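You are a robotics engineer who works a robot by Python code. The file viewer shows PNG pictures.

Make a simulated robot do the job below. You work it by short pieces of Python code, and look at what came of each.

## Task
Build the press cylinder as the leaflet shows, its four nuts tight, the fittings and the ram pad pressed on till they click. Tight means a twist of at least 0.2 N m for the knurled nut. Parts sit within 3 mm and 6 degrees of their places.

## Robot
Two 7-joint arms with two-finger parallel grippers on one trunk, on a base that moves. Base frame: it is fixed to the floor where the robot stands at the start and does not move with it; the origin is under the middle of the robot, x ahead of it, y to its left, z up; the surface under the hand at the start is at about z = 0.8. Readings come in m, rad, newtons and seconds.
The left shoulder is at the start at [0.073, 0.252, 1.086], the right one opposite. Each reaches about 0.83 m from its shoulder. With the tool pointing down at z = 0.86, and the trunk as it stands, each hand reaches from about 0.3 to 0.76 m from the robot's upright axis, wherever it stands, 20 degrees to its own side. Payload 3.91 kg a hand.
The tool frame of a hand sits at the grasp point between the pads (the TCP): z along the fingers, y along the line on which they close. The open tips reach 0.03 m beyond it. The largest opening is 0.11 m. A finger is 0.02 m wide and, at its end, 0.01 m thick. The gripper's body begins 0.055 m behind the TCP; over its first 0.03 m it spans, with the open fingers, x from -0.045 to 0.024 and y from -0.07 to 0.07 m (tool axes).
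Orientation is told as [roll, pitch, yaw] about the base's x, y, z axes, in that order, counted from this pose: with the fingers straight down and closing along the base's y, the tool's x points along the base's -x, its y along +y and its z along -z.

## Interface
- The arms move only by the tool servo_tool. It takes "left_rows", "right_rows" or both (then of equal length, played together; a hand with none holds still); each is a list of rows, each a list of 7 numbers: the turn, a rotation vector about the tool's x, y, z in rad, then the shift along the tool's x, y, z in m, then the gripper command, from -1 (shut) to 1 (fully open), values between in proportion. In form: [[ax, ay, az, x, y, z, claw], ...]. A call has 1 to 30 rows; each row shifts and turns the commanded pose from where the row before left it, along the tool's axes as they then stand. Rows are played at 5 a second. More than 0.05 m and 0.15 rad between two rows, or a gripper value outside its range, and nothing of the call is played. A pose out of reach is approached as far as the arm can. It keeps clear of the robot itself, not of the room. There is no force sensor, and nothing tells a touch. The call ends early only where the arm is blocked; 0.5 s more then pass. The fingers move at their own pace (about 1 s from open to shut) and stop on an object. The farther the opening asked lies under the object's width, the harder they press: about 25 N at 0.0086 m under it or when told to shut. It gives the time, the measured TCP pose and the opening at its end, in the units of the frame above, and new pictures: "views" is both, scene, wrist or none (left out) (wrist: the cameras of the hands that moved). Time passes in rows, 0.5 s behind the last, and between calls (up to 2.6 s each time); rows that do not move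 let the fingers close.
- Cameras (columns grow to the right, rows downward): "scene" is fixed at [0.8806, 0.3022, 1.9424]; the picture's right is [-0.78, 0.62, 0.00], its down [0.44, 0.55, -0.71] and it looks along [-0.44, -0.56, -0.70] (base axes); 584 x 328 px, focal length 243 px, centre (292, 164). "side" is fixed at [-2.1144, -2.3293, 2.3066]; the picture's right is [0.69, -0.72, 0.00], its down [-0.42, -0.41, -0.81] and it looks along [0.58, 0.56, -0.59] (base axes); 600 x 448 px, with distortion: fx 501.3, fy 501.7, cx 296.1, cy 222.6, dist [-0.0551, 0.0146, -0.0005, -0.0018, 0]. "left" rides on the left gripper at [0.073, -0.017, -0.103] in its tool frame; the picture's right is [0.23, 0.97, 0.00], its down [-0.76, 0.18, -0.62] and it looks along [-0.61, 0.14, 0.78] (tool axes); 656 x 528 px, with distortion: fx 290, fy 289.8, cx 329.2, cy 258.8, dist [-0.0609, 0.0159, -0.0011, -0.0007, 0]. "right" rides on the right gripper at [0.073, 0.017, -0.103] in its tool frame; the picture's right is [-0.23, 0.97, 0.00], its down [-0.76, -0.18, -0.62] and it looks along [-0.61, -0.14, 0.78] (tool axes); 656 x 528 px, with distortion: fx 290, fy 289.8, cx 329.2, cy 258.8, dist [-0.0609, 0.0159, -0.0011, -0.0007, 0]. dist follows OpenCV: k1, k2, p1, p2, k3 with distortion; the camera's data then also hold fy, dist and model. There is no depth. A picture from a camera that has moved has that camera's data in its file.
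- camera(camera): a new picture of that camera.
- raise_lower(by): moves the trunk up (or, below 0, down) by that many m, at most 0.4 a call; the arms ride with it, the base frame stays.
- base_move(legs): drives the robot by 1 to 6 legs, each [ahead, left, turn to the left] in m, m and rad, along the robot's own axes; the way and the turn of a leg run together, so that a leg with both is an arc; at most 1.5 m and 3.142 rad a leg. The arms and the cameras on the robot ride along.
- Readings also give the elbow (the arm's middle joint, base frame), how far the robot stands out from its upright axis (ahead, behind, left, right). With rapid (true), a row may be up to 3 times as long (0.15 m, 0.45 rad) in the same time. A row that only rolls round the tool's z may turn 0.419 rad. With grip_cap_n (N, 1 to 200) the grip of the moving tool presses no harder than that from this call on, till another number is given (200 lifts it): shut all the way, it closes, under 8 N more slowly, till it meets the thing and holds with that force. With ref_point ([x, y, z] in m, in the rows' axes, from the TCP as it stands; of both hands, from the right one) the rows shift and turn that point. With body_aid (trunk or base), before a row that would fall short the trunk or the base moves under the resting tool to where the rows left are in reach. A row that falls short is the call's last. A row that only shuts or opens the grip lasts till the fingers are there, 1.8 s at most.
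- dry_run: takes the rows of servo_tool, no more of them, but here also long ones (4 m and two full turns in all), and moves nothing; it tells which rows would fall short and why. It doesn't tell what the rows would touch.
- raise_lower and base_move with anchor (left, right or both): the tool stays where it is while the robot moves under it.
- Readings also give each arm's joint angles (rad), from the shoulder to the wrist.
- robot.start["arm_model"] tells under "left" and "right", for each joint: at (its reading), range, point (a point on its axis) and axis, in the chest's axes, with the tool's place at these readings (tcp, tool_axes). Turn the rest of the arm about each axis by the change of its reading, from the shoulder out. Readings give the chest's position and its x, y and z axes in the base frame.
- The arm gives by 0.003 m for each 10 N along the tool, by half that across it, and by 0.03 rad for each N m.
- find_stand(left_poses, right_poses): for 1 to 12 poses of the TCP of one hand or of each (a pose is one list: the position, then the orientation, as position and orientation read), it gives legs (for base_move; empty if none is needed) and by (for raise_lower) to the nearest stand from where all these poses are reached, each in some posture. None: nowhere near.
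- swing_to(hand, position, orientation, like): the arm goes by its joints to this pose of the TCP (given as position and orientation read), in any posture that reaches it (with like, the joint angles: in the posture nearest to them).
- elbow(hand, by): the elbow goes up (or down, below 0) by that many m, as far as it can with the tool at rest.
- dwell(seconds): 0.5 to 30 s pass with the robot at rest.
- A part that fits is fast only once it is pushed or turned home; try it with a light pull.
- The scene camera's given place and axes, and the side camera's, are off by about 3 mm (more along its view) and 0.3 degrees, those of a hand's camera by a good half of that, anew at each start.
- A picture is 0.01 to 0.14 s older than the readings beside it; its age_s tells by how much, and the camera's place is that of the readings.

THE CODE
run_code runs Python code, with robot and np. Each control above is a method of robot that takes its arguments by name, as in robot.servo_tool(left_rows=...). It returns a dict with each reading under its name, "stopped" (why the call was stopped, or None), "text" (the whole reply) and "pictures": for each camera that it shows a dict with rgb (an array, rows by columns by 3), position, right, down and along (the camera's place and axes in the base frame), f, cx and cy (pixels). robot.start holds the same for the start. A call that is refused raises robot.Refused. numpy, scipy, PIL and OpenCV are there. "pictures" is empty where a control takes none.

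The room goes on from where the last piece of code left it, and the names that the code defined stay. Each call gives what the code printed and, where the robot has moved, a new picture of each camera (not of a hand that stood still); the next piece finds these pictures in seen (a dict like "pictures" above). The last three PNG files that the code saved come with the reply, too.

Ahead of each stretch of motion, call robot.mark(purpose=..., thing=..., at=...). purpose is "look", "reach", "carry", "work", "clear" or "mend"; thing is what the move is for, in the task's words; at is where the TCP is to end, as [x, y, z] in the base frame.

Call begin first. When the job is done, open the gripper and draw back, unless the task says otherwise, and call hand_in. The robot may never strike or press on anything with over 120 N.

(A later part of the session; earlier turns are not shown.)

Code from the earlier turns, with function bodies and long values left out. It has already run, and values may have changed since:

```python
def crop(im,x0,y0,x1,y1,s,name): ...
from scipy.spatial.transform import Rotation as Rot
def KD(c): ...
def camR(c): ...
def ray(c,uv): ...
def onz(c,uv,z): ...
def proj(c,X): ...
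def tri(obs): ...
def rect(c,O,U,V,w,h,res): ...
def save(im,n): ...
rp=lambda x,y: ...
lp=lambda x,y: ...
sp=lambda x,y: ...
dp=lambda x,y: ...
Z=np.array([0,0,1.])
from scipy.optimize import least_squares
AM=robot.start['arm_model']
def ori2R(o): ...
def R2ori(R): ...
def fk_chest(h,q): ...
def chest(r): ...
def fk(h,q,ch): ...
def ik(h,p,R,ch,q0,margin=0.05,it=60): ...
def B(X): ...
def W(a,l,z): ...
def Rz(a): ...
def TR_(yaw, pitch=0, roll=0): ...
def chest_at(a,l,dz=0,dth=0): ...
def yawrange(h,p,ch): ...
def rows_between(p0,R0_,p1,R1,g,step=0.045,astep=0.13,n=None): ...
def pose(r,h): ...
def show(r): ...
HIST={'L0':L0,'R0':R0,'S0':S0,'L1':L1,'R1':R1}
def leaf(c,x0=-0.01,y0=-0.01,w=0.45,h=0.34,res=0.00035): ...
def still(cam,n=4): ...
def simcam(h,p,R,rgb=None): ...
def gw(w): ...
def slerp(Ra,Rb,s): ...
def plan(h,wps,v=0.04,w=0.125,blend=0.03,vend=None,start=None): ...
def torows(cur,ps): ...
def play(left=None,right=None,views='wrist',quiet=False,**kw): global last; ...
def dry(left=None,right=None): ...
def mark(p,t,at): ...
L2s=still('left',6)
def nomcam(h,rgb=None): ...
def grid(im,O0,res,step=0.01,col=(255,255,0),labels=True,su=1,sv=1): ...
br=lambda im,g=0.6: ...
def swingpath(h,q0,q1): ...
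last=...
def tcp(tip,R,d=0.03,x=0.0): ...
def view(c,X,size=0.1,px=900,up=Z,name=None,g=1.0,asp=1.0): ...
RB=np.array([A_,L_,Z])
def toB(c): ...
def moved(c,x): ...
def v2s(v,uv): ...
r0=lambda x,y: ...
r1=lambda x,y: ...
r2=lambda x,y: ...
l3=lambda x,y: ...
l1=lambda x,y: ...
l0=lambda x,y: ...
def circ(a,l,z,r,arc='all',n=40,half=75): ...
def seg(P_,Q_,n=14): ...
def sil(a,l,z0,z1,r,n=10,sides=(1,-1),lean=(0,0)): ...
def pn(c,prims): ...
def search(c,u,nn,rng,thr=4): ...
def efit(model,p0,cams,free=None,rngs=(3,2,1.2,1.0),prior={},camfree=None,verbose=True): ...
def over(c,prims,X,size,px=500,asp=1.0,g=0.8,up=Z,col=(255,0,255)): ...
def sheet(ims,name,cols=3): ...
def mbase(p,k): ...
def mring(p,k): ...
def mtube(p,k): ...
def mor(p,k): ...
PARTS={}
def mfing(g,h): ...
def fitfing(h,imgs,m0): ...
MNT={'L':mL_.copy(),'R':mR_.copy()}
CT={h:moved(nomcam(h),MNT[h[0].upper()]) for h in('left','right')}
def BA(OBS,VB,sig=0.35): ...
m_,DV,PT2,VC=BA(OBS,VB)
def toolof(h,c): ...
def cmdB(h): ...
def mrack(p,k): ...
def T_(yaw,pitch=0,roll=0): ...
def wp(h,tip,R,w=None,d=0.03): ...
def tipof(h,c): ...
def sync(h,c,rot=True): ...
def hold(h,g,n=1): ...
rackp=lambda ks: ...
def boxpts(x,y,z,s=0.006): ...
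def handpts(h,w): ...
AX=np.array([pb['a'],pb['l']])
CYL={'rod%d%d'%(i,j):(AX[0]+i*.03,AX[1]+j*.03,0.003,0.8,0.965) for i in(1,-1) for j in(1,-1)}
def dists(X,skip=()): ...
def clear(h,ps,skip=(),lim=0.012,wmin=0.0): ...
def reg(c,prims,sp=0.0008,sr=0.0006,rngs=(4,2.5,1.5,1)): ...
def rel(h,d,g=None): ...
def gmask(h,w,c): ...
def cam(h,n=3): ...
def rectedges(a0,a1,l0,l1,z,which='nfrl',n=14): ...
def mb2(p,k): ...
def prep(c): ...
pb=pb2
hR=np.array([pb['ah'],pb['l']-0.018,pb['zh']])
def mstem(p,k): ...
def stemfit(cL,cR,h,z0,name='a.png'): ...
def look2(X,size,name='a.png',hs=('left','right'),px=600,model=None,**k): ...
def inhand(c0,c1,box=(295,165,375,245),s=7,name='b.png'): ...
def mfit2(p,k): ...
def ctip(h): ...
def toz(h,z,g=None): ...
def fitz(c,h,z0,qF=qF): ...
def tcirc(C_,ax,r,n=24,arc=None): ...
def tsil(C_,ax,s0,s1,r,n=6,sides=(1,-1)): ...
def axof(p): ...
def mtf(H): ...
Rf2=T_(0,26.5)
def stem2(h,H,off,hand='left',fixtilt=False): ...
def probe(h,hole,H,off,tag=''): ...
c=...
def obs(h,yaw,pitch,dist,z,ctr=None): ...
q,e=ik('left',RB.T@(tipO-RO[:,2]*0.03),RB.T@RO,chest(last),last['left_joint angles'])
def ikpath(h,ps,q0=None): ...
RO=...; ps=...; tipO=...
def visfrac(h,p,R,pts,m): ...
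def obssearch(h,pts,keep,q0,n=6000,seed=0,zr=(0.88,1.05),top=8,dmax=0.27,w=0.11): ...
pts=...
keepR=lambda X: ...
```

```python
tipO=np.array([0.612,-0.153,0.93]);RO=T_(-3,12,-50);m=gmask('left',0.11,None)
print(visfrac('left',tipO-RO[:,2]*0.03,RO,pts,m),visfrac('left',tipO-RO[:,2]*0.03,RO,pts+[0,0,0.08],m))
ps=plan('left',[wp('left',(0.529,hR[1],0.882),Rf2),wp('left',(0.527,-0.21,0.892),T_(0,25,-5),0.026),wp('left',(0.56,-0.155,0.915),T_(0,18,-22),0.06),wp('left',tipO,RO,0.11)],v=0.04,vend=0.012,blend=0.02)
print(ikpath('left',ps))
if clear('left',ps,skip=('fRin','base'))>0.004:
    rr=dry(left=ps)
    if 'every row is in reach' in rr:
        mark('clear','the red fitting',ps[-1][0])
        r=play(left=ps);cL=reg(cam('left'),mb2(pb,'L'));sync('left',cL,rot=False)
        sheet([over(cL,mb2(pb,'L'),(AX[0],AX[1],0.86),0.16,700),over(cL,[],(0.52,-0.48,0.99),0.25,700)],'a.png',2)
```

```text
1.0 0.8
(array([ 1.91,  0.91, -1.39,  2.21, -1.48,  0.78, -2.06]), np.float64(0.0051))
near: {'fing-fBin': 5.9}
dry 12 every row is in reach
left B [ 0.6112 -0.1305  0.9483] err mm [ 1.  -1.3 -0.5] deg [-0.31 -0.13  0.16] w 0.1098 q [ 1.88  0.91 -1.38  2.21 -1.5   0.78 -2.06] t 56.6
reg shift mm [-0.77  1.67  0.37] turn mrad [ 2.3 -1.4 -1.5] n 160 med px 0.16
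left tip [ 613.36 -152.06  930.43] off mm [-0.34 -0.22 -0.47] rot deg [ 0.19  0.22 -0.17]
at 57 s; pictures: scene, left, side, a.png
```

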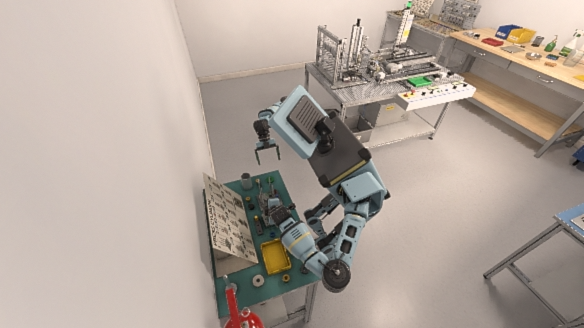

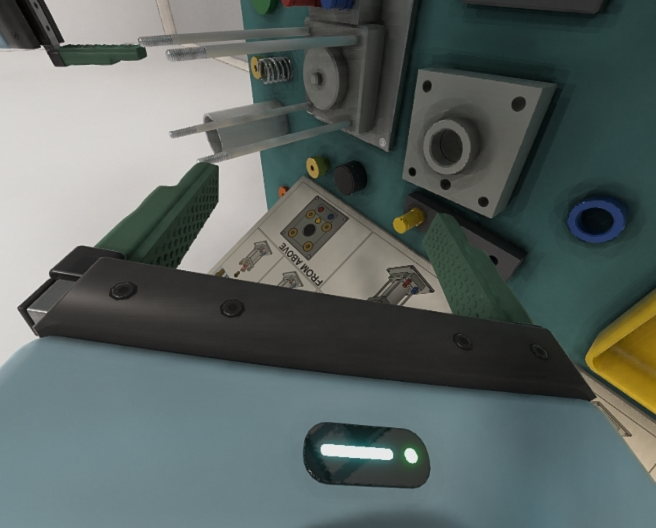

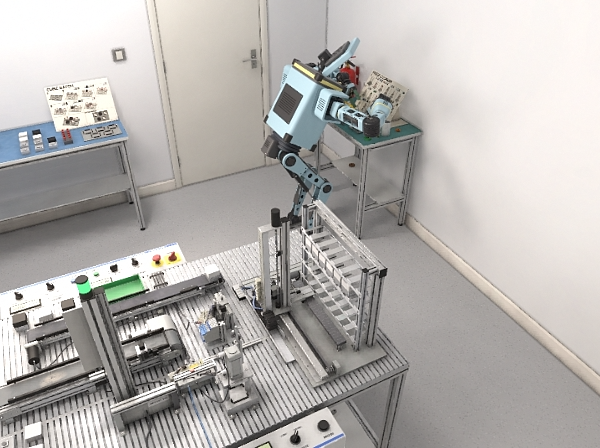

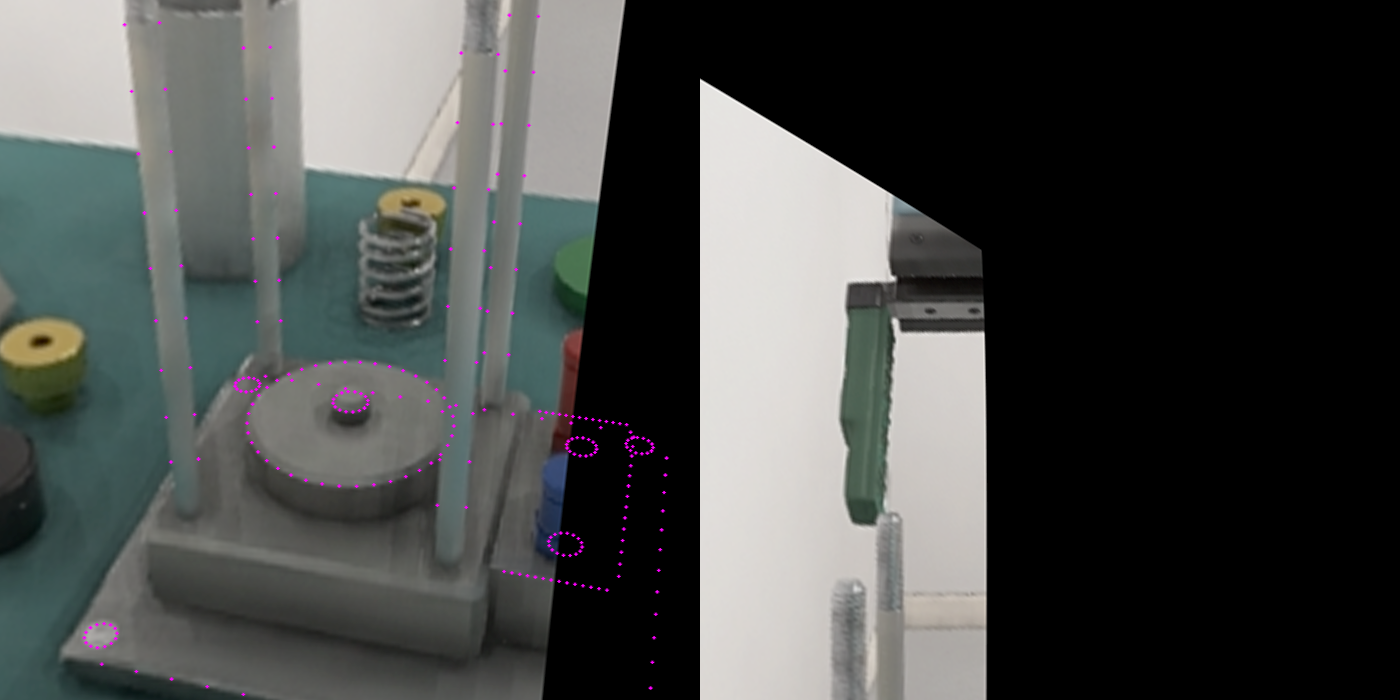

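```python
HIST['L7']=cL
cR=reg(cam('right'),mb2(pb,'R'));sync('right',cR,rot=False)
mleaf=lambda p,k:[seg((p['a0'],p['l0'],0.803),(p['a0']+p['da']*0.3,p['l0'],0.803+0.27*0.3),16),seg((p['a0']+p['da']*0.3,p['l0'],0.803+0.27*0.3),(p['a0']+p['da'],p['l0'],1.073),16)]
cs={'R2':dict(VC['R2'],mask=gmask('right',0.11,0)),'L1':dict(VC['L1'],mask=gmask('left',0.11,0)),'L7':cL,'L2':dict(moved(toB(L2s),MNT['L']),mask=gmask('left',0.11,0)),'R0':dict(VC['R0'],mask=gmask('right',0.11,0))}
p,_=efit(mleaf,dict(a0=0.728,l0=-0.361,da=0.156),cs,rngs=(5,3,2,1))
sheet([over(cs[k],mleaf(p,k),(0.78,-0.37,0.88),0.3,480) for k in('R2','L1','L7')],'a.png',3)
# rod tops
def mtops(p,k): return [circ(AX[0]+i*.03,AX[1]+j*.03,p['z'],p['r'],'far',n=10,half=40) for i in(1,-1) for j in(1,-1)]
pt,_=efit(mtops,dict(z=0.965,r=0.0018),{'L7':cL},free=['z'],rngs=(4,2,1))
save(over(cL,mtops(pt,0)+mb2(pb,'L'),(AX[0],AX[1],0.955),0.11,900,asp=0.6),'b.png')
```

```text
reg shift mm [0.22 0.72 2.99] turn mrad [-8.6  1.7  1.1] n 238 med px 0.24
right tip [ 520.61 -436.74  942.2 ] off mm [-0.61 -1.05 -1.78] rot deg [ 0.35 -0.3   0.15]
a0=279.15(5.69) l0=-361.11(10.00) da=155.94(10.00) | med px 0.00
z=963.58(0.13) | med px 0.31
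at 57 s; pictures: a.png, b.png
```

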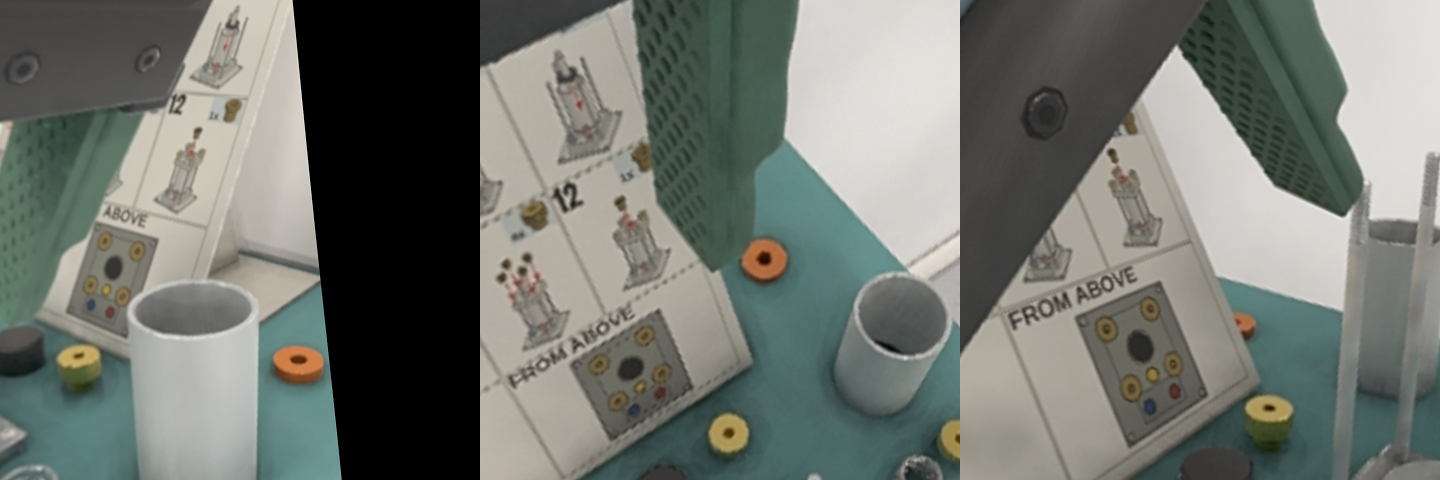

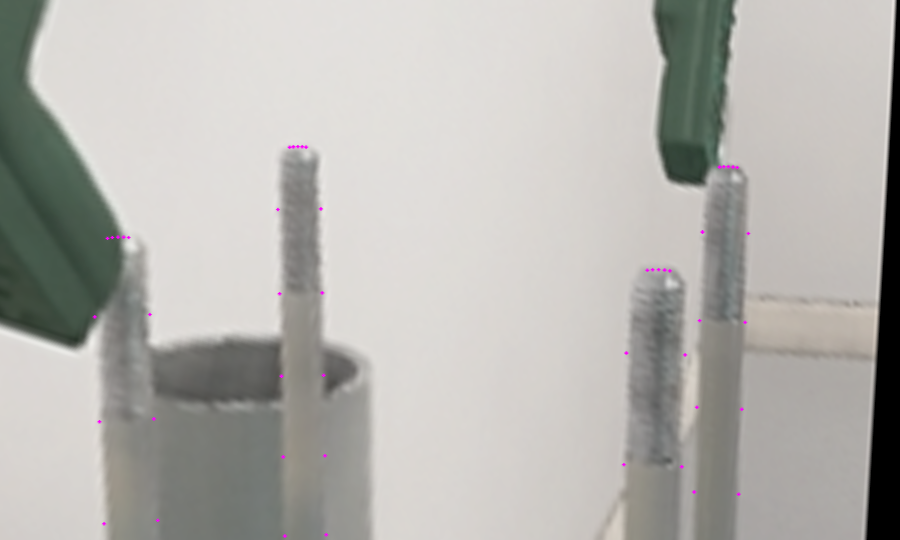

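```python
vv={k:view(cs[k],np.array((0.78,-0.37,0.88)),0.3,480) for k in('R2','L1','L7')}
X,e=tri([(vv['L1'],(272,365)),(vv['L7'],(302,386))]);print(X,e)
def plane(v,p,q):
    n=np.cross(ray(v,p),ray(v,q));return n/np.linalg.norm(n),v['position']
n1,o1=plane(vv['R2'],(207,280),(293,40));n2,o2=plane(vv['L7'],(302,386),(184,105))
for z in(0.803,0.9,1.0):
    A=np.array([n1,n2,Z]);print(np.linalg.solve(A,[n1@o1,n2@o2,z]))
def efit(model,p0,cams,free=None,rngs=(3,2,1.2,1.0),prior={},camfree=None,verbose=True):
    p=dict(p0);free=list(p0) if free is None else list(free);ks=list(cams)
    for k in ks: prep(cams[k])
    x=np.r_[[p[n] for n in free],np.zeros(6*len(ks) if camfree else 0)];x0=x.copy()
    def un(x):
        q=dict(p);q.update(zip(free,x))
        return q,({k:moved(cams[k],x[len(free)+6*i:len(free)+6*i+6]) for i,k in enumerate(ks)} if camfree else cams)
    sg=np.r_[[prior.get(n,0.01) for n in free],np.tile([camfree[0]]*3+[camfree[1]]*3,len(ks)) if camfree else []]
    for rng in rngs:
        q,C=un(x);E={}
        for k in ks:
            u,nn=pn(C[k],model(q,k));E[k]=search(C[k],u,nn,rng)
        sc=max(0.3,rng*0.25)
        def f(dx):
            q,C=un(x+dx);res=[]
            for k in ks:
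                u,nn=pn(C[k],model(q,k));res.append(np.nan_to_num(((u-E[k][0])*nn).sum(1),nan=3)*E[k][1]/sc)
            r=np.concatenate(res);r=np.sign(r)*np.sqrt(np.log1p(r*r))
            return np.r_[r,(x+dx-x0)/sg]
        s=least_squares(f,np.zeros(len(x)),x_scale=1e-3,max_nfev=15);x=x+s.x
    q,C=un(x)
    if verbose:
        sd=np.sqrt(np.diag(np.linalg.pinv(s.jac.T@s.jac)))
        print(' '.join('%s=%.2f(%.2f)'%(n,q[n]*1e3,sd[i]*1e3) for i,n in enumerate(free)),'| med px %.2f'%(0.3*np.median(np.abs(s.fun[s.fun!=0]))))
    return q,C
def reg(c,prims,sp=0.001,sr=0.002,rngs=(4,2.5,1.5,1)):
    _,C=efit(lambda p,k:prims,{}, {'c':c},camfree=(sp,sr),rngs=rngs,verbose=False);c2=C['c']
    u,nn=pn(c2,prims);e,w=search(c2,u,nn,1.5);res=np.abs(((u-e)*nn).sum(1))[w>0.3]
    print('reg',np.round((c2['position']-c['position'])*1e3,1),np.round(Rot.from_matrix(camR(c2)@camR(c).T).as_rotvec()*1e3,1),'n',len(res),'px %.2f'%np.median(res))
    return c2
```

```text
[ 0.7242 -0.3585  0.8025] [array([1. , 0.6]), array([-1.3, -0.3])]
[ 0.7239 -0.3589  0.803 ]
[ 0.7832 -0.3626  0.9   ]
[ 0.8443 -0.3665  1.    ]
at 57 s; pictures: none, as the robot has not moved
```

```python
def dists(X,skip=()):
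    D={}
    for n,(a,l,r,z0,z1) in CYL.items():
        if n in skip: continue
        dr=np.hypot(X[:,0]-a,X[:,1]-l)-r;dz=np.maximum(X[:,2]-z1,z0-X[:,2])
        D[n]=np.min(np.where((dr>0)&(dz>0),np.hypot(dr,dz),np.maximum(dr,dz)))
    dn=-(X[:,0]-0.7225)*0.866+(X[:,2]-0.8)*0.5;dl=np.maximum(X[:,1]-0.064,-0.362-X[:,1])
    D['leaflet']=np.min(np.maximum(np.maximum(dn,dl),X[:,2]-1.075))
    D['tray']=np.min(np.maximum(np.maximum(np.abs(X[:,0]-0.640)-0.058,np.abs(X[:,1]-0.060)-0.08),X[:,2]-0.832))
    D['table']=np.min(X[:,2]-0.7995);D['wall']=np.min(0.93-X[:,0])
    return D
RV=T_(90);bo=PARTS['orange']
ps=plan('right',[wp('right',(0.66,-0.455,0.94),T_(90,15),0.07),wp('right',(bo['a'],-0.432,0.92),RV,0.047),wp('right',(bo['a'],bo['l']-0.008,0.842),RV,0.047)],v=0.04,vend=0.008,blend=0.04)
print(ikpath('right',ps))
if clear('right',ps)>0.006:
    rr=dry(right=ps)
    if 'every row is in reach' in rr:
        mark('reach','the orange bumper',ps[-1][0]);r=play(right=ps)
        c=cam('right');cP=c
        p,_=efit(mring,bo,{'c':c},free=['a','l','ro','ri'],rngs=(6,4,2,1))
        save(over(c,mring(p,0),(bo['a'],bo['l'],0.815),0.12,800,asp=0.7),'a.png');print(tipof('right',c)[0])
```

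```text
(array([ 1.94,  0.59, -1.37,  1.37,  1.41, -1.64, -0.83]), np.float64(0.0002))
near: {'body-leaflet': 10.1}
dry 12 every row is in reach
right B [ 0.7863 -0.4214  0.8716] err mm [ 1.8 -0.3  1.4] deg [-0.17  0.06  0.05] w 0.0467 q [ 1.94  0.59 -1.38  1.35  1.42 -1.64 -0.84] t 59.4
a=785.16(0.05) l=-413.96(0.04) ro=15.91(0.04) ri=5.48(0.05) | med px 0.14
[ 0.7862 -0.4205  0.8402]
at 59 s; pictures: scene, right, side, a.png
```

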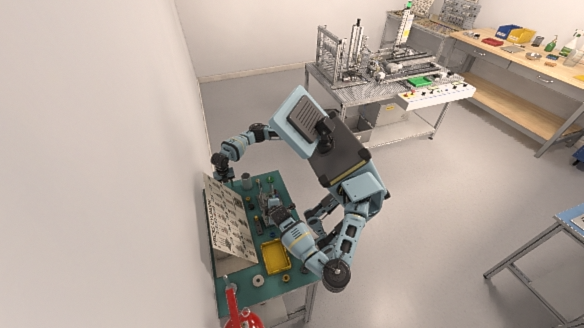

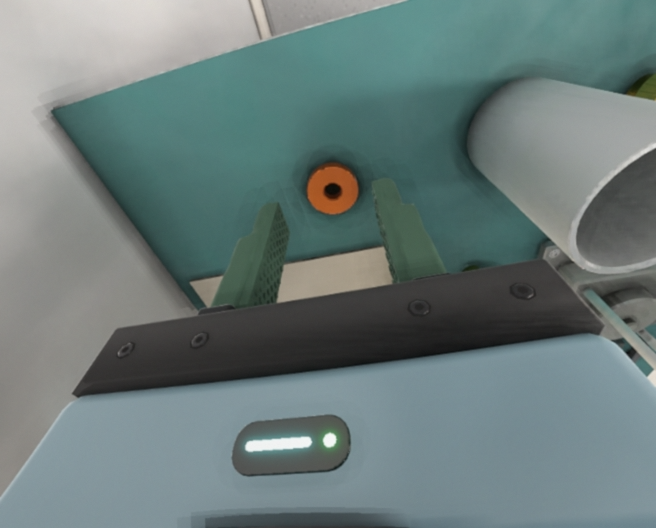

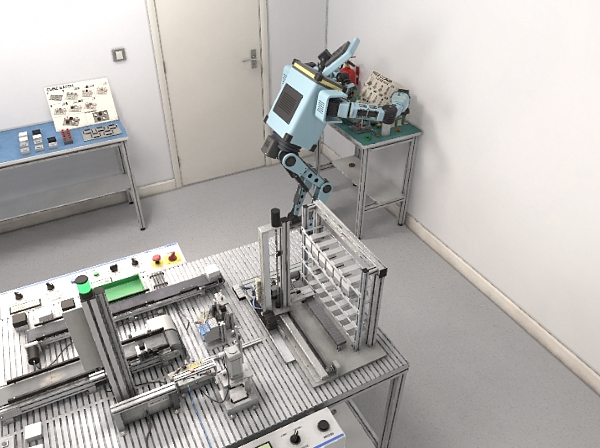

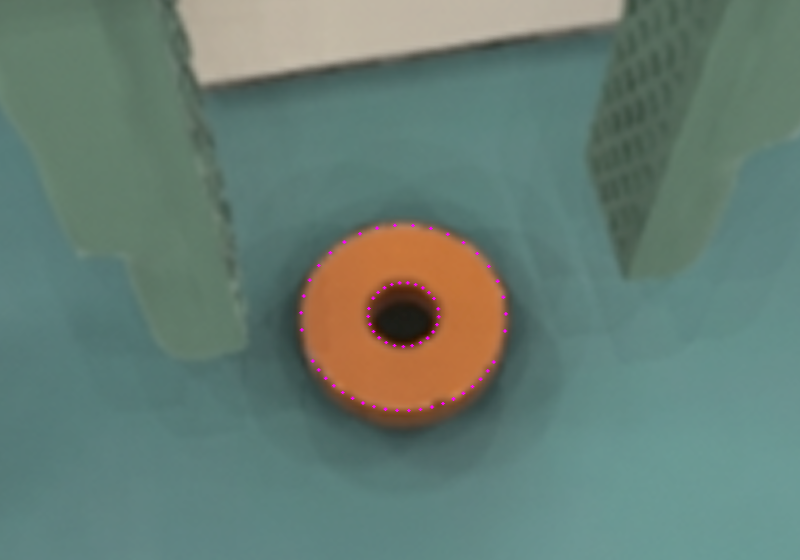

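```python
v=view(c,np.array((bo['a'],bo['l'],0.815)),0.12,800,asp=0.7)
print(onz(v,[(205,86),(615,24)],0.801))
sync('right',c,rot=False);bo2=p
ps=plan('right',[wp('right',(p['a'],p['l']-0.0005,0.822),RV),wp('right',(p['a'],p['l']-0.0005,0.8022),RV)],v=0.015,vend=0.003,blend=0.01)
clear('right',ps)
cL=cam('left');save(over(cL,[],(0.75,-0.40,0.93),0.3,600),'a.png')
```

```text
[[ 0.7596 -0.3606  0.801 ]
 [ 0.835  -0.3609  0.801 ]]
right tip [ 786.22 -420.49  840.23] off mm [-1.78 -0.67 -0.01] rot deg [ 0.09 -0.16 -0.03]
near: {'fing-table': 2.7, 'body-tube': 11.7, 'body-leaflet': 4.5, 'wrist-leaflet': 7.5}
at 59 s; pictures: a.png
```

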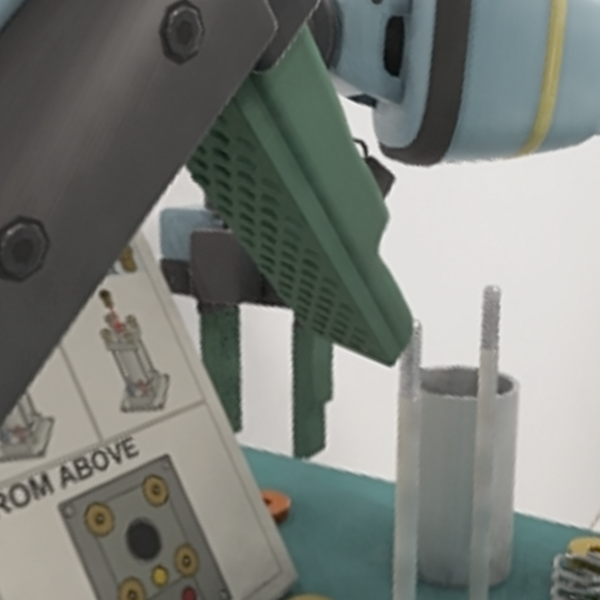

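```python
ps+=[[ps[-1][0],ps[-1][1],-1.0]]
r=play(right=ps);c=cam('right');cGr=c
t=tipof('right',c)[0]
p,_=efit(mring,dict(bo2,ro=0.016),{'c':c},free=['a','l','z'],rngs=(4,2,1));print(t,np.array([p[k] for k in 'alz'])-t)
save(over(c,mring(p,0),(bo['a'],bo['l'],0.815),0.08,700,asp=0.7),'a.png')
```

```text
right B [ 0.7839 -0.4153  0.833 ] err mm [ 0.5 -0.1  0.8] deg [-0.17  0.06  0.05] w 0.0308 q [ 1.88  0.58 -1.39  1.34  1.38 -1.58 -0.83] t 61.3
a=783.67(0.07) l=-414.17(0.17) z=806.67(0.32) | med px 0.16
[ 0.7835 -0.4157  0.8024] [0.0002 0.0015 0.0042]
at 61 s; pictures: scene, right, side, a.png
```

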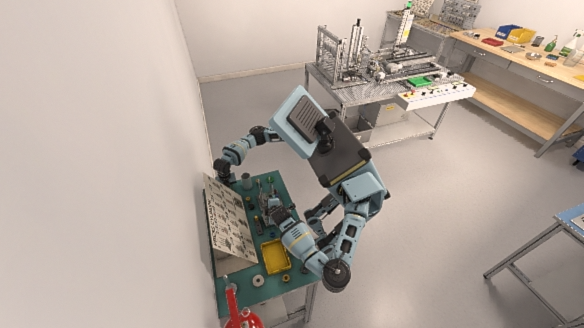

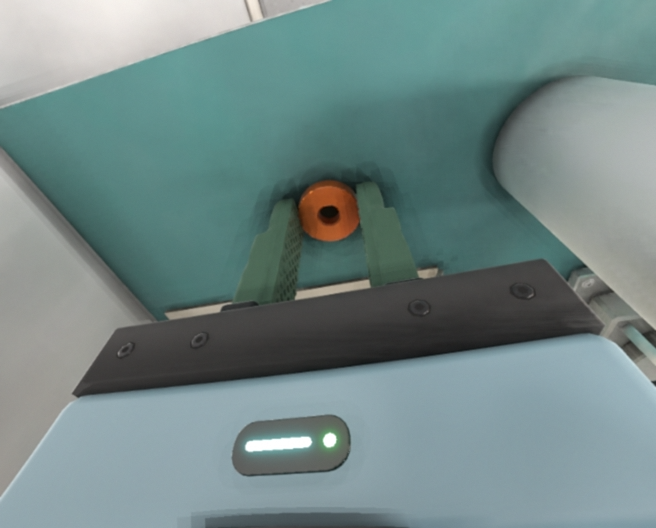

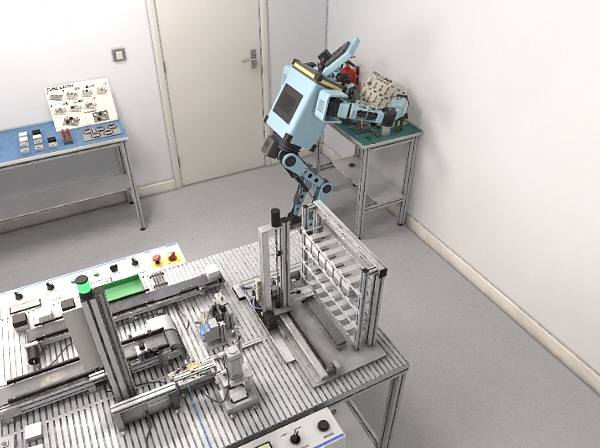

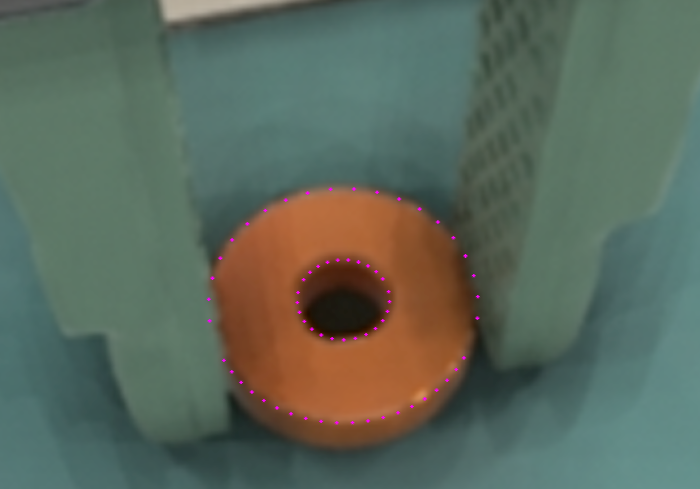

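```python
offO=np.array([0,0.0015,0.0042])
ps=plan('right',[rel('right',(0,-0.004,0.04)),wp('right',(0.76,-0.425,0.935),RV),wp('right',(0.63,-0.345,0.995),RV),wp('right',(AX[0],AX[1]-0.0015,0.995),RV),wp('right',(AX[0],AX[1]-0.0015,0.894),RV)],v=0.04,vend=0.006,blend=0.018)
print(ikpath('right',ps))
if clear('right',ps,wmin=0.031)>0.002:
    rr=dry(right=ps)
    if 'every row is in reach' in rr:
        mark('carry','the orange bumper',ps[-1][0]);r=play(right=ps)
        cR=cam('right');cL=cam('left')
        sheet([over(cL,[],(AX[0],AX[1],0.985),0.2,750),over(cL,[],(AX[0],AX[1],0.87),0.12,750)],'a.png',2)
```

```text
(array([ 2.  ,  0.51, -1.36,  2.09,  1.56, -1.75, -0.01]), np.float64(0.0003))
near: {'fing-table': 8.2, 'body-tube': 11.7, 'body-leaflet': 5.0, 'wrist-leaflet': 8.0}
dry 16 every row is in reach
right B [ 0.588  -0.2802  0.9249] err mm [ 1.7 -0.5  0.9] deg [-0.17  0.06  0.05] w 0.0307 q [ 2.11  0.52 -1.49  2.08  1.61 -1.64 -0.02] t 65.0
at 65 s; pictures: scene, right, side, a.png
```

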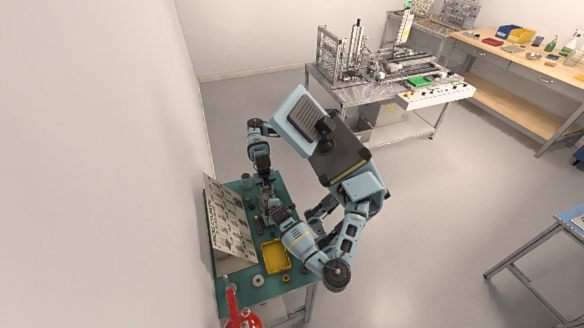

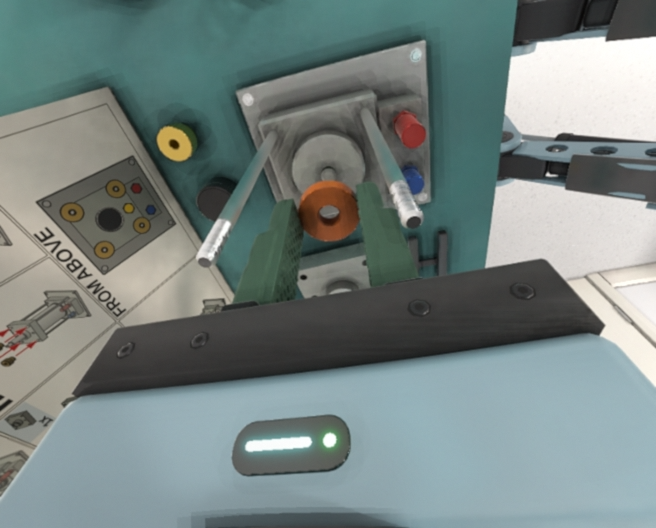

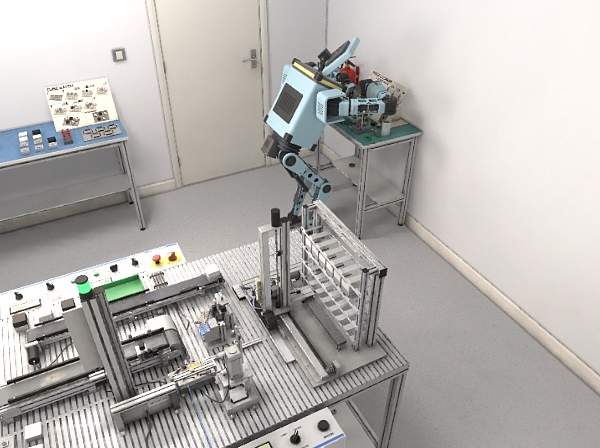

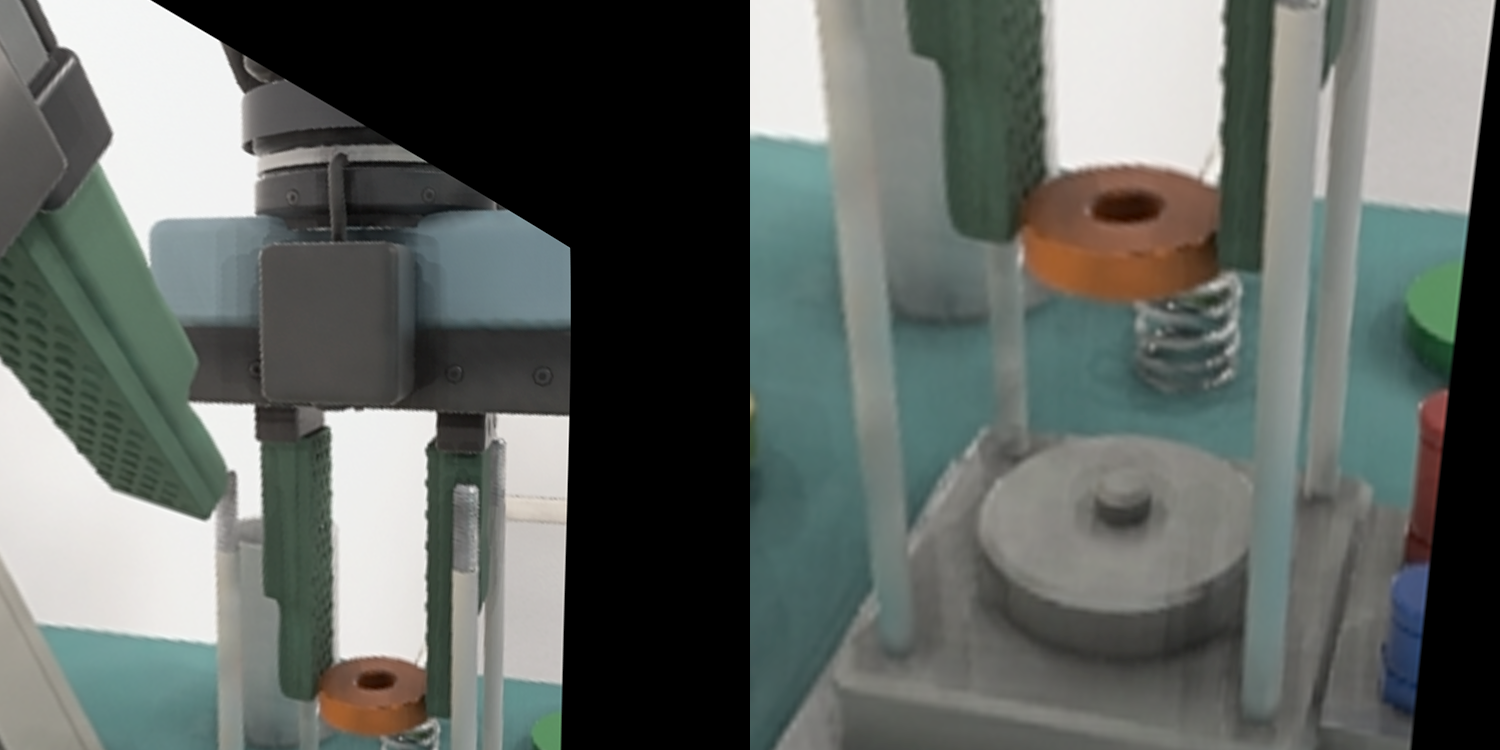

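```python
def mb3(k,spig=True,top=0.955):
    a,l=AX;p=pb
    out=[sil(a+i*.03,l+j*.03,0.838,0.94,0.003,n=12) for i in(1,-1) for j in(1,-1)]
    out+=[sil(a+i*.03,l+j*.03,0.947,0.959,0.0028,n=4) for i in(1,-1) for j in(1,-1)]
    if spig: out+=[circ(a,l,p['zs'],p['rs'])]
    out+=rectedges(p['am'],a-0.04,l-p['wm'],l+p['wm'],p['zh'],'nrl')+rectedges(p['ap0'],p['ap1'],l-p['wp'],l+p['wp'],p['zpl'],'nrl')
    out+=[circ(x,l+s*p['ls'],p['zpl']+0.001,p['rsc'],n=14) for x in(p['as0'],p['as1']) for s in(1,-1)]
    return out
cR=reg(cR,mb3('R'),rngs=(6,4,2.5,1.5,1));cL=reg(cL,mb3('L'))
pR,RR=toolof('right',cR);print(pR+RR[:,2]*0.03,np.degrees(Rot.from_matrix(RR@RV.T).as_rotvec()))
def intool(c,p,R):
    d=dict(c);d.update(position=R.T@(c['position']-p),right=R.T@c['right'],down=R.T@c['down'],along=R.T@c['along']);return d
cT=intool(cL,pR,RR);print(cT['position'])
ims=[grid(br(rect(cT,[x,0.08,-0.125],[0,-1,0],[0,0,1],0.16,0.085,0.00011)),(0.08,-0.125),0.00011,su=-1) for x in(-0.024,)]
ims+=[grid(br(rect(dict(CT['right'],rgb=cR['rgb']),[0.024,0.08,-0.115],[0,-1,0],[0,0,1],0.16,0.07,0.00011)),(0.08,-0.115),0.00011,su=-1)]
save(np.vstack(ims),'a.png')
save(over(cR,mb3('R'),(AX[0],AX[1],0.87),0.2,700),'b.png')
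```

```text
reg [ 0.7 -0.5  0.1] [ 1.2 -0.9 -1.7] n 165 px 0.16
reg [-0.8  2.1  0.7] [ 1.7 -0.5 -1.4] n 175 px 0.20
[ 0.5874 -0.2799  0.8954] [ 0.0189  0.0755 -0.036 ]
[-0.2228  0.0582 -0.0851]
at 65 s; pictures: a.png, b.png
```

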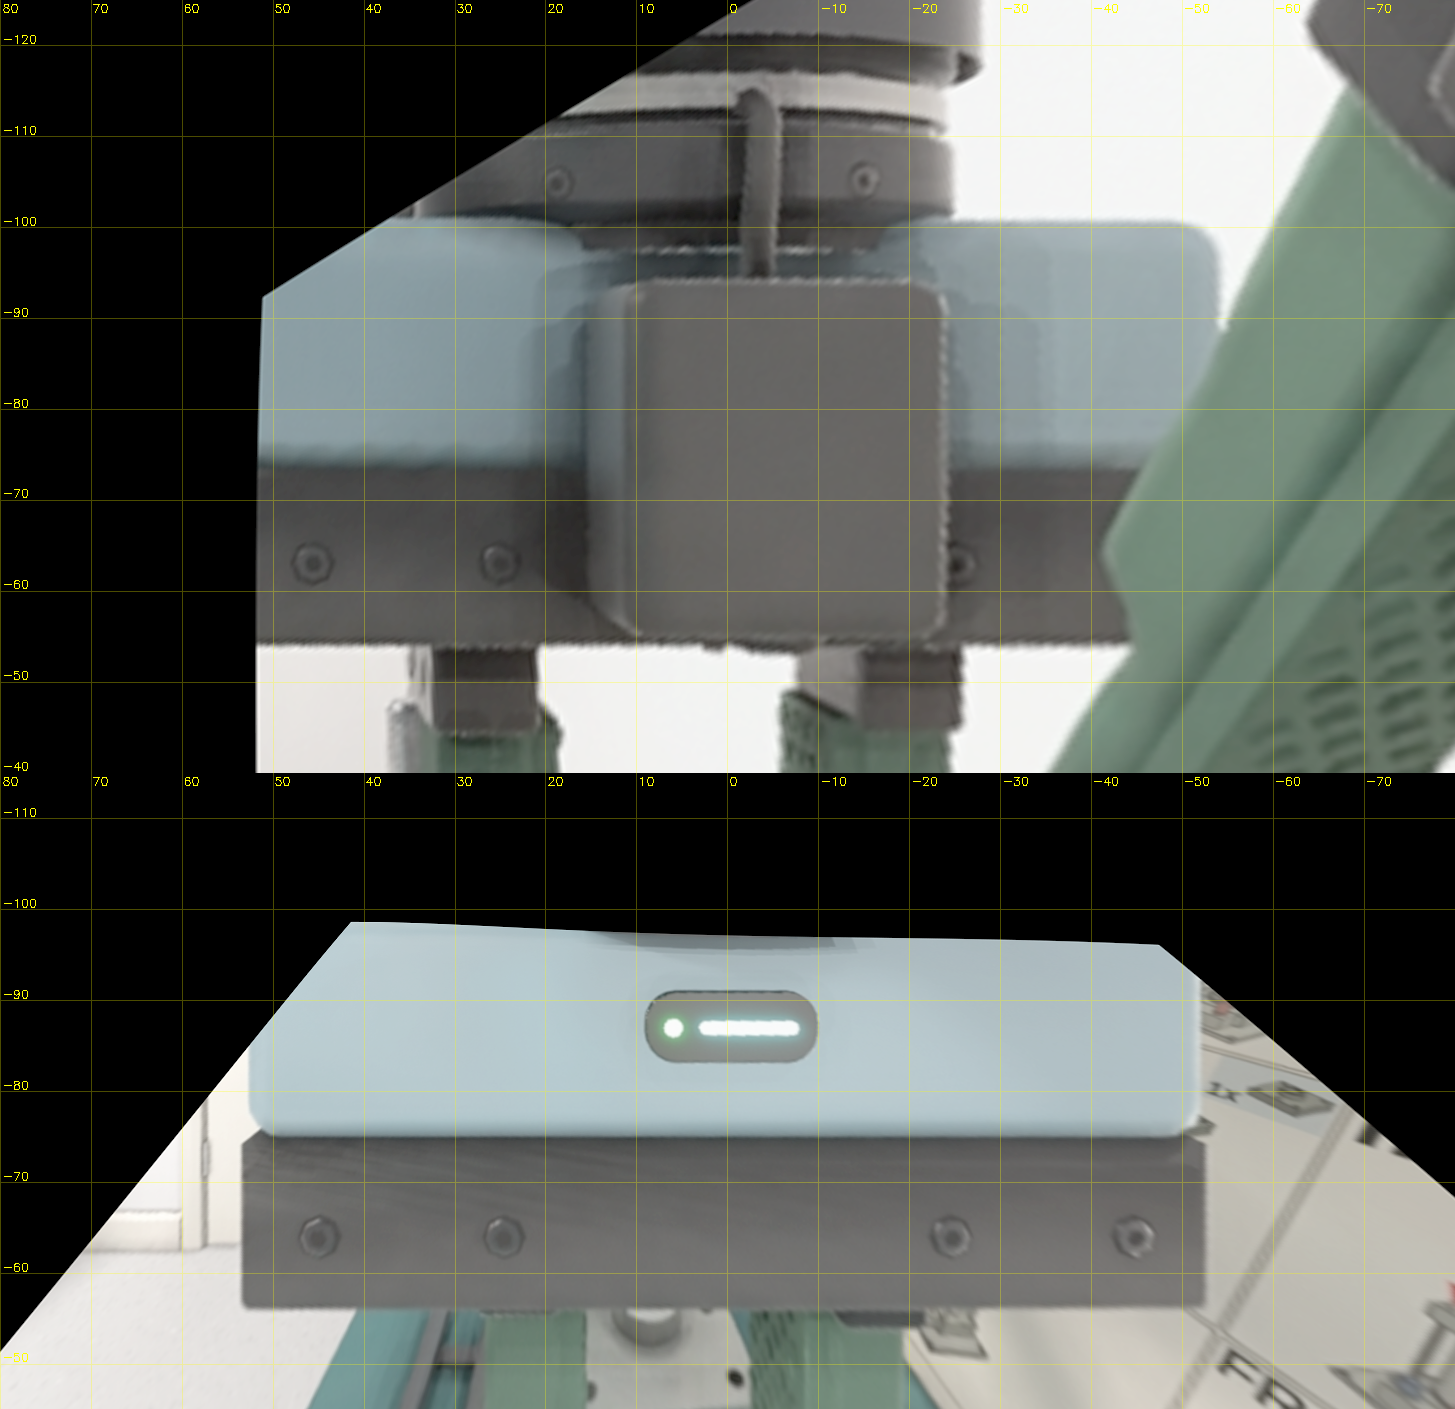

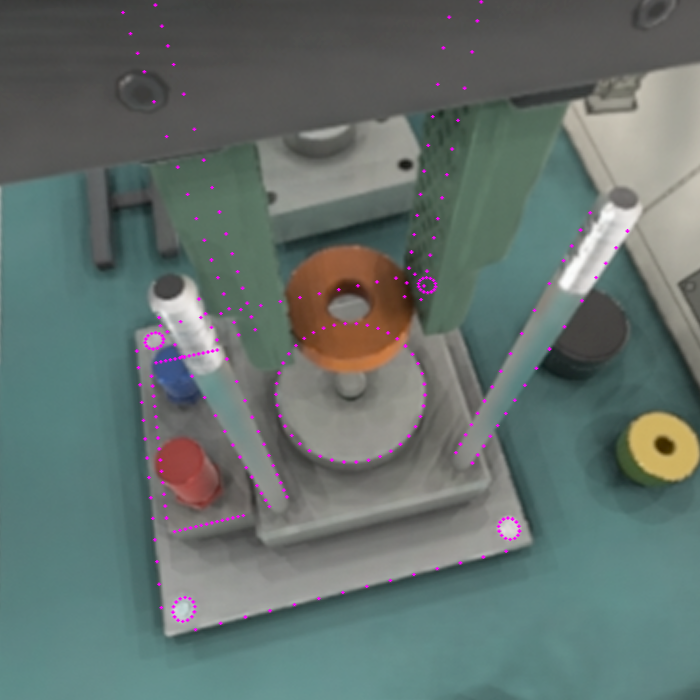

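```python
def handpts(h,w):
    s=1 if h=='left' else -1
    F=[boxpts((-.01,.01),(k*w/2,k*(w/2+.015)),(-.055,.003),0.004) for k in(1,-1)]+[boxpts((-.01,.01),(k*w/2,k*(w/2+.01)),(.003,.03),0.004) for k in(1,-1)]
    t=np.linspace(0,2*np.pi,40);cyl=lambda r,z0,z1:np.vstack([np.c_[r*np.cos(t),r*np.sin(t),z+0*t] for z in np.arange(z0,z1+1e-6,0.01)])
    return {'fing':np.vstack(F),'body':np.vstack([boxpts((-.024,.024),(-.056,.056),(-.101,-.054),0.003),boxpts((-.045,-.024),(-.016,.016),(-.094,-.055),0.004)]),
            'cam':boxpts((.06,.1),(-s*.017-.02,-s*.017+.02),(-.135,-.092)),'wrist':np.vstack([cyl(0.034,-0.15,-0.10),cyl(0.058,-0.24,-0.15)])}
def mdisc(p,k,T=0.007):
    a,l,z=p['a'],p['l'],p['z']
    return [circ(a,l,z,p['ro'],'far',half=60),circ(a,l,z,p['ro'],'near',half=50),circ(a,l,z,p['ri'],n=24),circ(a,l,z-p['t'],p['ro'],'near',half=50)]
t=tipof('right',cR)[0];g=t+offO
pO,_=efit(mdisc,dict(a=g[0],l=g[1],z=g[2],ro=0.016,ri=0.0055,t=0.007),{'R':cR,'L':cL},rngs=(3,2,1.5,1))
offO=np.array([pO[k] for k in 'alz'])-t;print('off',offO*1e3)
pp,_=efit(lambda p,k:[circ(p['a'],p['l'],p['z'],p['r'],n=20)],dict(a=AX[0],l=AX[1],z=0.8455,r=0.004),{'L':cL,'R2':VC['R2'],'L1':VC['L1'],'R0':VC['R0']},rngs=(1.5,1))
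sync('right',cR,rot=True)
RV2=T_(90,-0.7)
ps=plan('right',[wp('right',(AX[0]-offO[0],AX[1]-offO[1],0.886),RV2),wp('right',(AX[0]-offO[0],AX[1]-offO[1],0.873),RV2)],v=0.006,vend=0.002,blend=0.004)
clear('right',ps,wmin=0.031)
mark('carry','the orange bumper',ps[-1][0]-Z*0.03);r=play(right=ps)
cR=reg(cam('right'),mb3('R'));pR,RR=toolof('right',cR);print('tip',pR+RR[:,2]*0.03,'cmd',ctip('right'),'body centre',pR-RR[:,2]*0.07)
cL=reg(cam('left'),mb3('L'));save(over(cL,[],(AX[0],AX[1],0.915),0.2,700),'a.png')
```

```text
a=587.54(0.05) l=-277.54(0.03) z=899.06(0.05) ro=15.86(0.04) ri=5.80(0.05) t=7.64(0.10) | med px 0.22
off [0.1049 2.3166 3.6808]
a=588.03(0.10) l=-277.40(0.11) z=845.32(0.13) r=3.90(0.09) | med px 0.12
right tip [ 587.43 -279.86  895.38] off mm [-1.19  0.22 -1.39] rot deg [-0.02 -0.08  0.04]
near: {'body-rod11': 4.2, 'body-rod1-1': 1.8, 'body-rod-11': 4.2, 'body-rod-1-1': 1.7}
right B [ 0.5861 -0.279   0.9006] err mm [-0.7  0.2 -1. ] deg [-0.03 -0.04  0.13] w 0.0307 q [ 2.07  0.52 -1.53  2.08  1.56 -1.62 -0.02] t 66.6
reg [ 0.8 -0.9  0.7] [-0.1 -2.2 -0.1] n 158 px 0.22
tip [ 0.5869 -0.2789  0.8724] cmd [ 0.588  -0.2798  0.873 ] body centre [ 0.5866 -0.2778  0.9724]
reg [-0.7  2.1  0.7] [ 1.2  0.  -1.3] n 167 px 0.21
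at 67 s; pictures: scene, right, side, a.png
```

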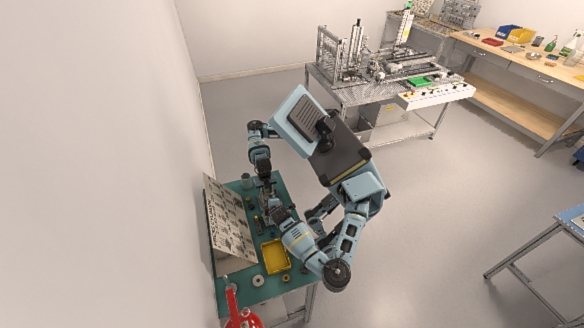

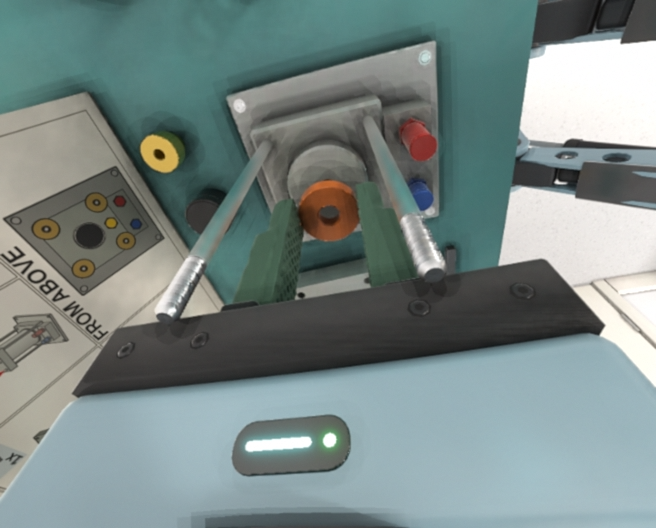

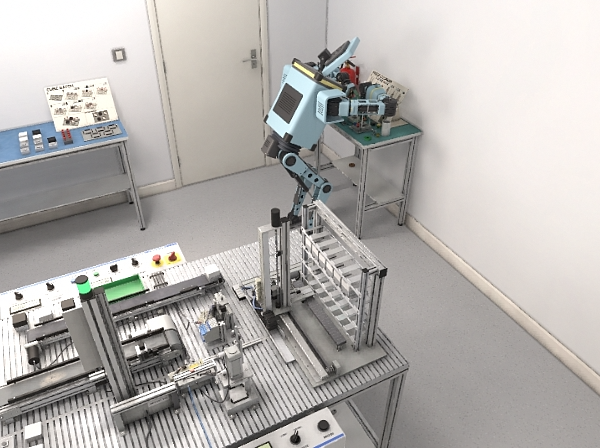

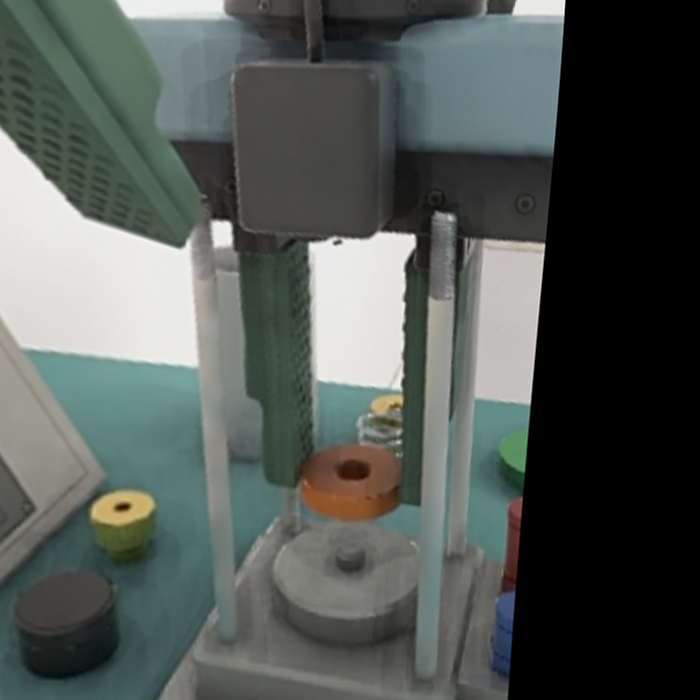

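```python
sync('right',cR,rot=False)
def both(spig=True):
    return {'R':reg(cam('right'),mb3('R',spig)),'L':reg(cam('left'),mb3('L',spig))}
r=play(right=plan('right',[wp('right',(AX[0]-offO[0],AX[1]-offO[1]+0.0004,0.853),RV2)],v=0.008,vend=0.003))
cs=both(False);t=tipof('right',cs['R'])[0];g=t+offO
p,_=efit(mdisc,dict(pO,a=g[0],l=g[1],z=g[2]),cs,free=['a','l','z'],rngs=(3,2,1.5,1))
d=np.array([AX[0]-p['a'],AX[1]-p['l'],0.8402+0.0076-p['z']]);print(t,d*1e3)
if np.hypot(d[0],d[1])<0.0015:
    r=play(right=plan('right',[rel('right',(d[0]*0.7,d[1]*0.7,-0.002)),rel('right',(d[0]*0.7,d[1]*0.7,d[2]))],v=0.004,vend=0.0015,blend=0.001))
    cs=both(False);t=tipof('right',cs['R'])[0];g=t+offO
    p,_=efit(mdisc,dict(pO,a=g[0],l=g[1],z=g[2]),cs,free=['a','l','z'],rngs=(3,2,1.5,1))
sheet([over(cs[k],mdisc(p,k),(AX[0],AX[1],0.848),0.08,600) for k in cs],'a.png',2)
```

```text
right tip [ 586.88 -278.92  872.43] off mm [-0.11 -0.66 -0.82] rot deg [-0.07  0.11  0.05]
right B [ 0.5871 -0.2804  0.8823] err mm [-0.8 -0.7  0.1] deg [-0.03 -0.15  0.13] w 0.0307 q [ 2.03  0.52 -1.55  2.08  1.51 -1.6  -0.02] t 67.9
reg [ 0.7 -0.  -0.7] [ 1.6 -0.9  1.7] n 123 px 0.25
reg [-0.8  2.2  0.3] [ 0.3 -0.4 -1.2] n 125 px 0.21
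a=587.93(0.05) l=-278.64(0.03) z=856.30(0.05) | med px 0.16
[ 0.5878 -0.2806  0.8524] [ 0.141   1.1569 -8.5045]
right B [ 0.5876 -0.2783  0.8754] err mm [-0.4  0.6  1.7] deg [-0.03 -0.33  0.13] w 0.0307 q [ 2.02  0.52 -1.56  2.08  1.49 -1.59 -0.02] t 69.0
reg [0.9 1.1 0.2] [ 2.5 -0.3 -0.4] n 120 px 0.23
reg [-0.7  2.3  0.3] [ 0.  -0.4 -1.6] n 121 px 0.16
a=587.68(0.05) l=-276.97(0.04) z=849.41(0.05) | med px 0.18
at 69 s; pictures: scene, right, side, a.png
```

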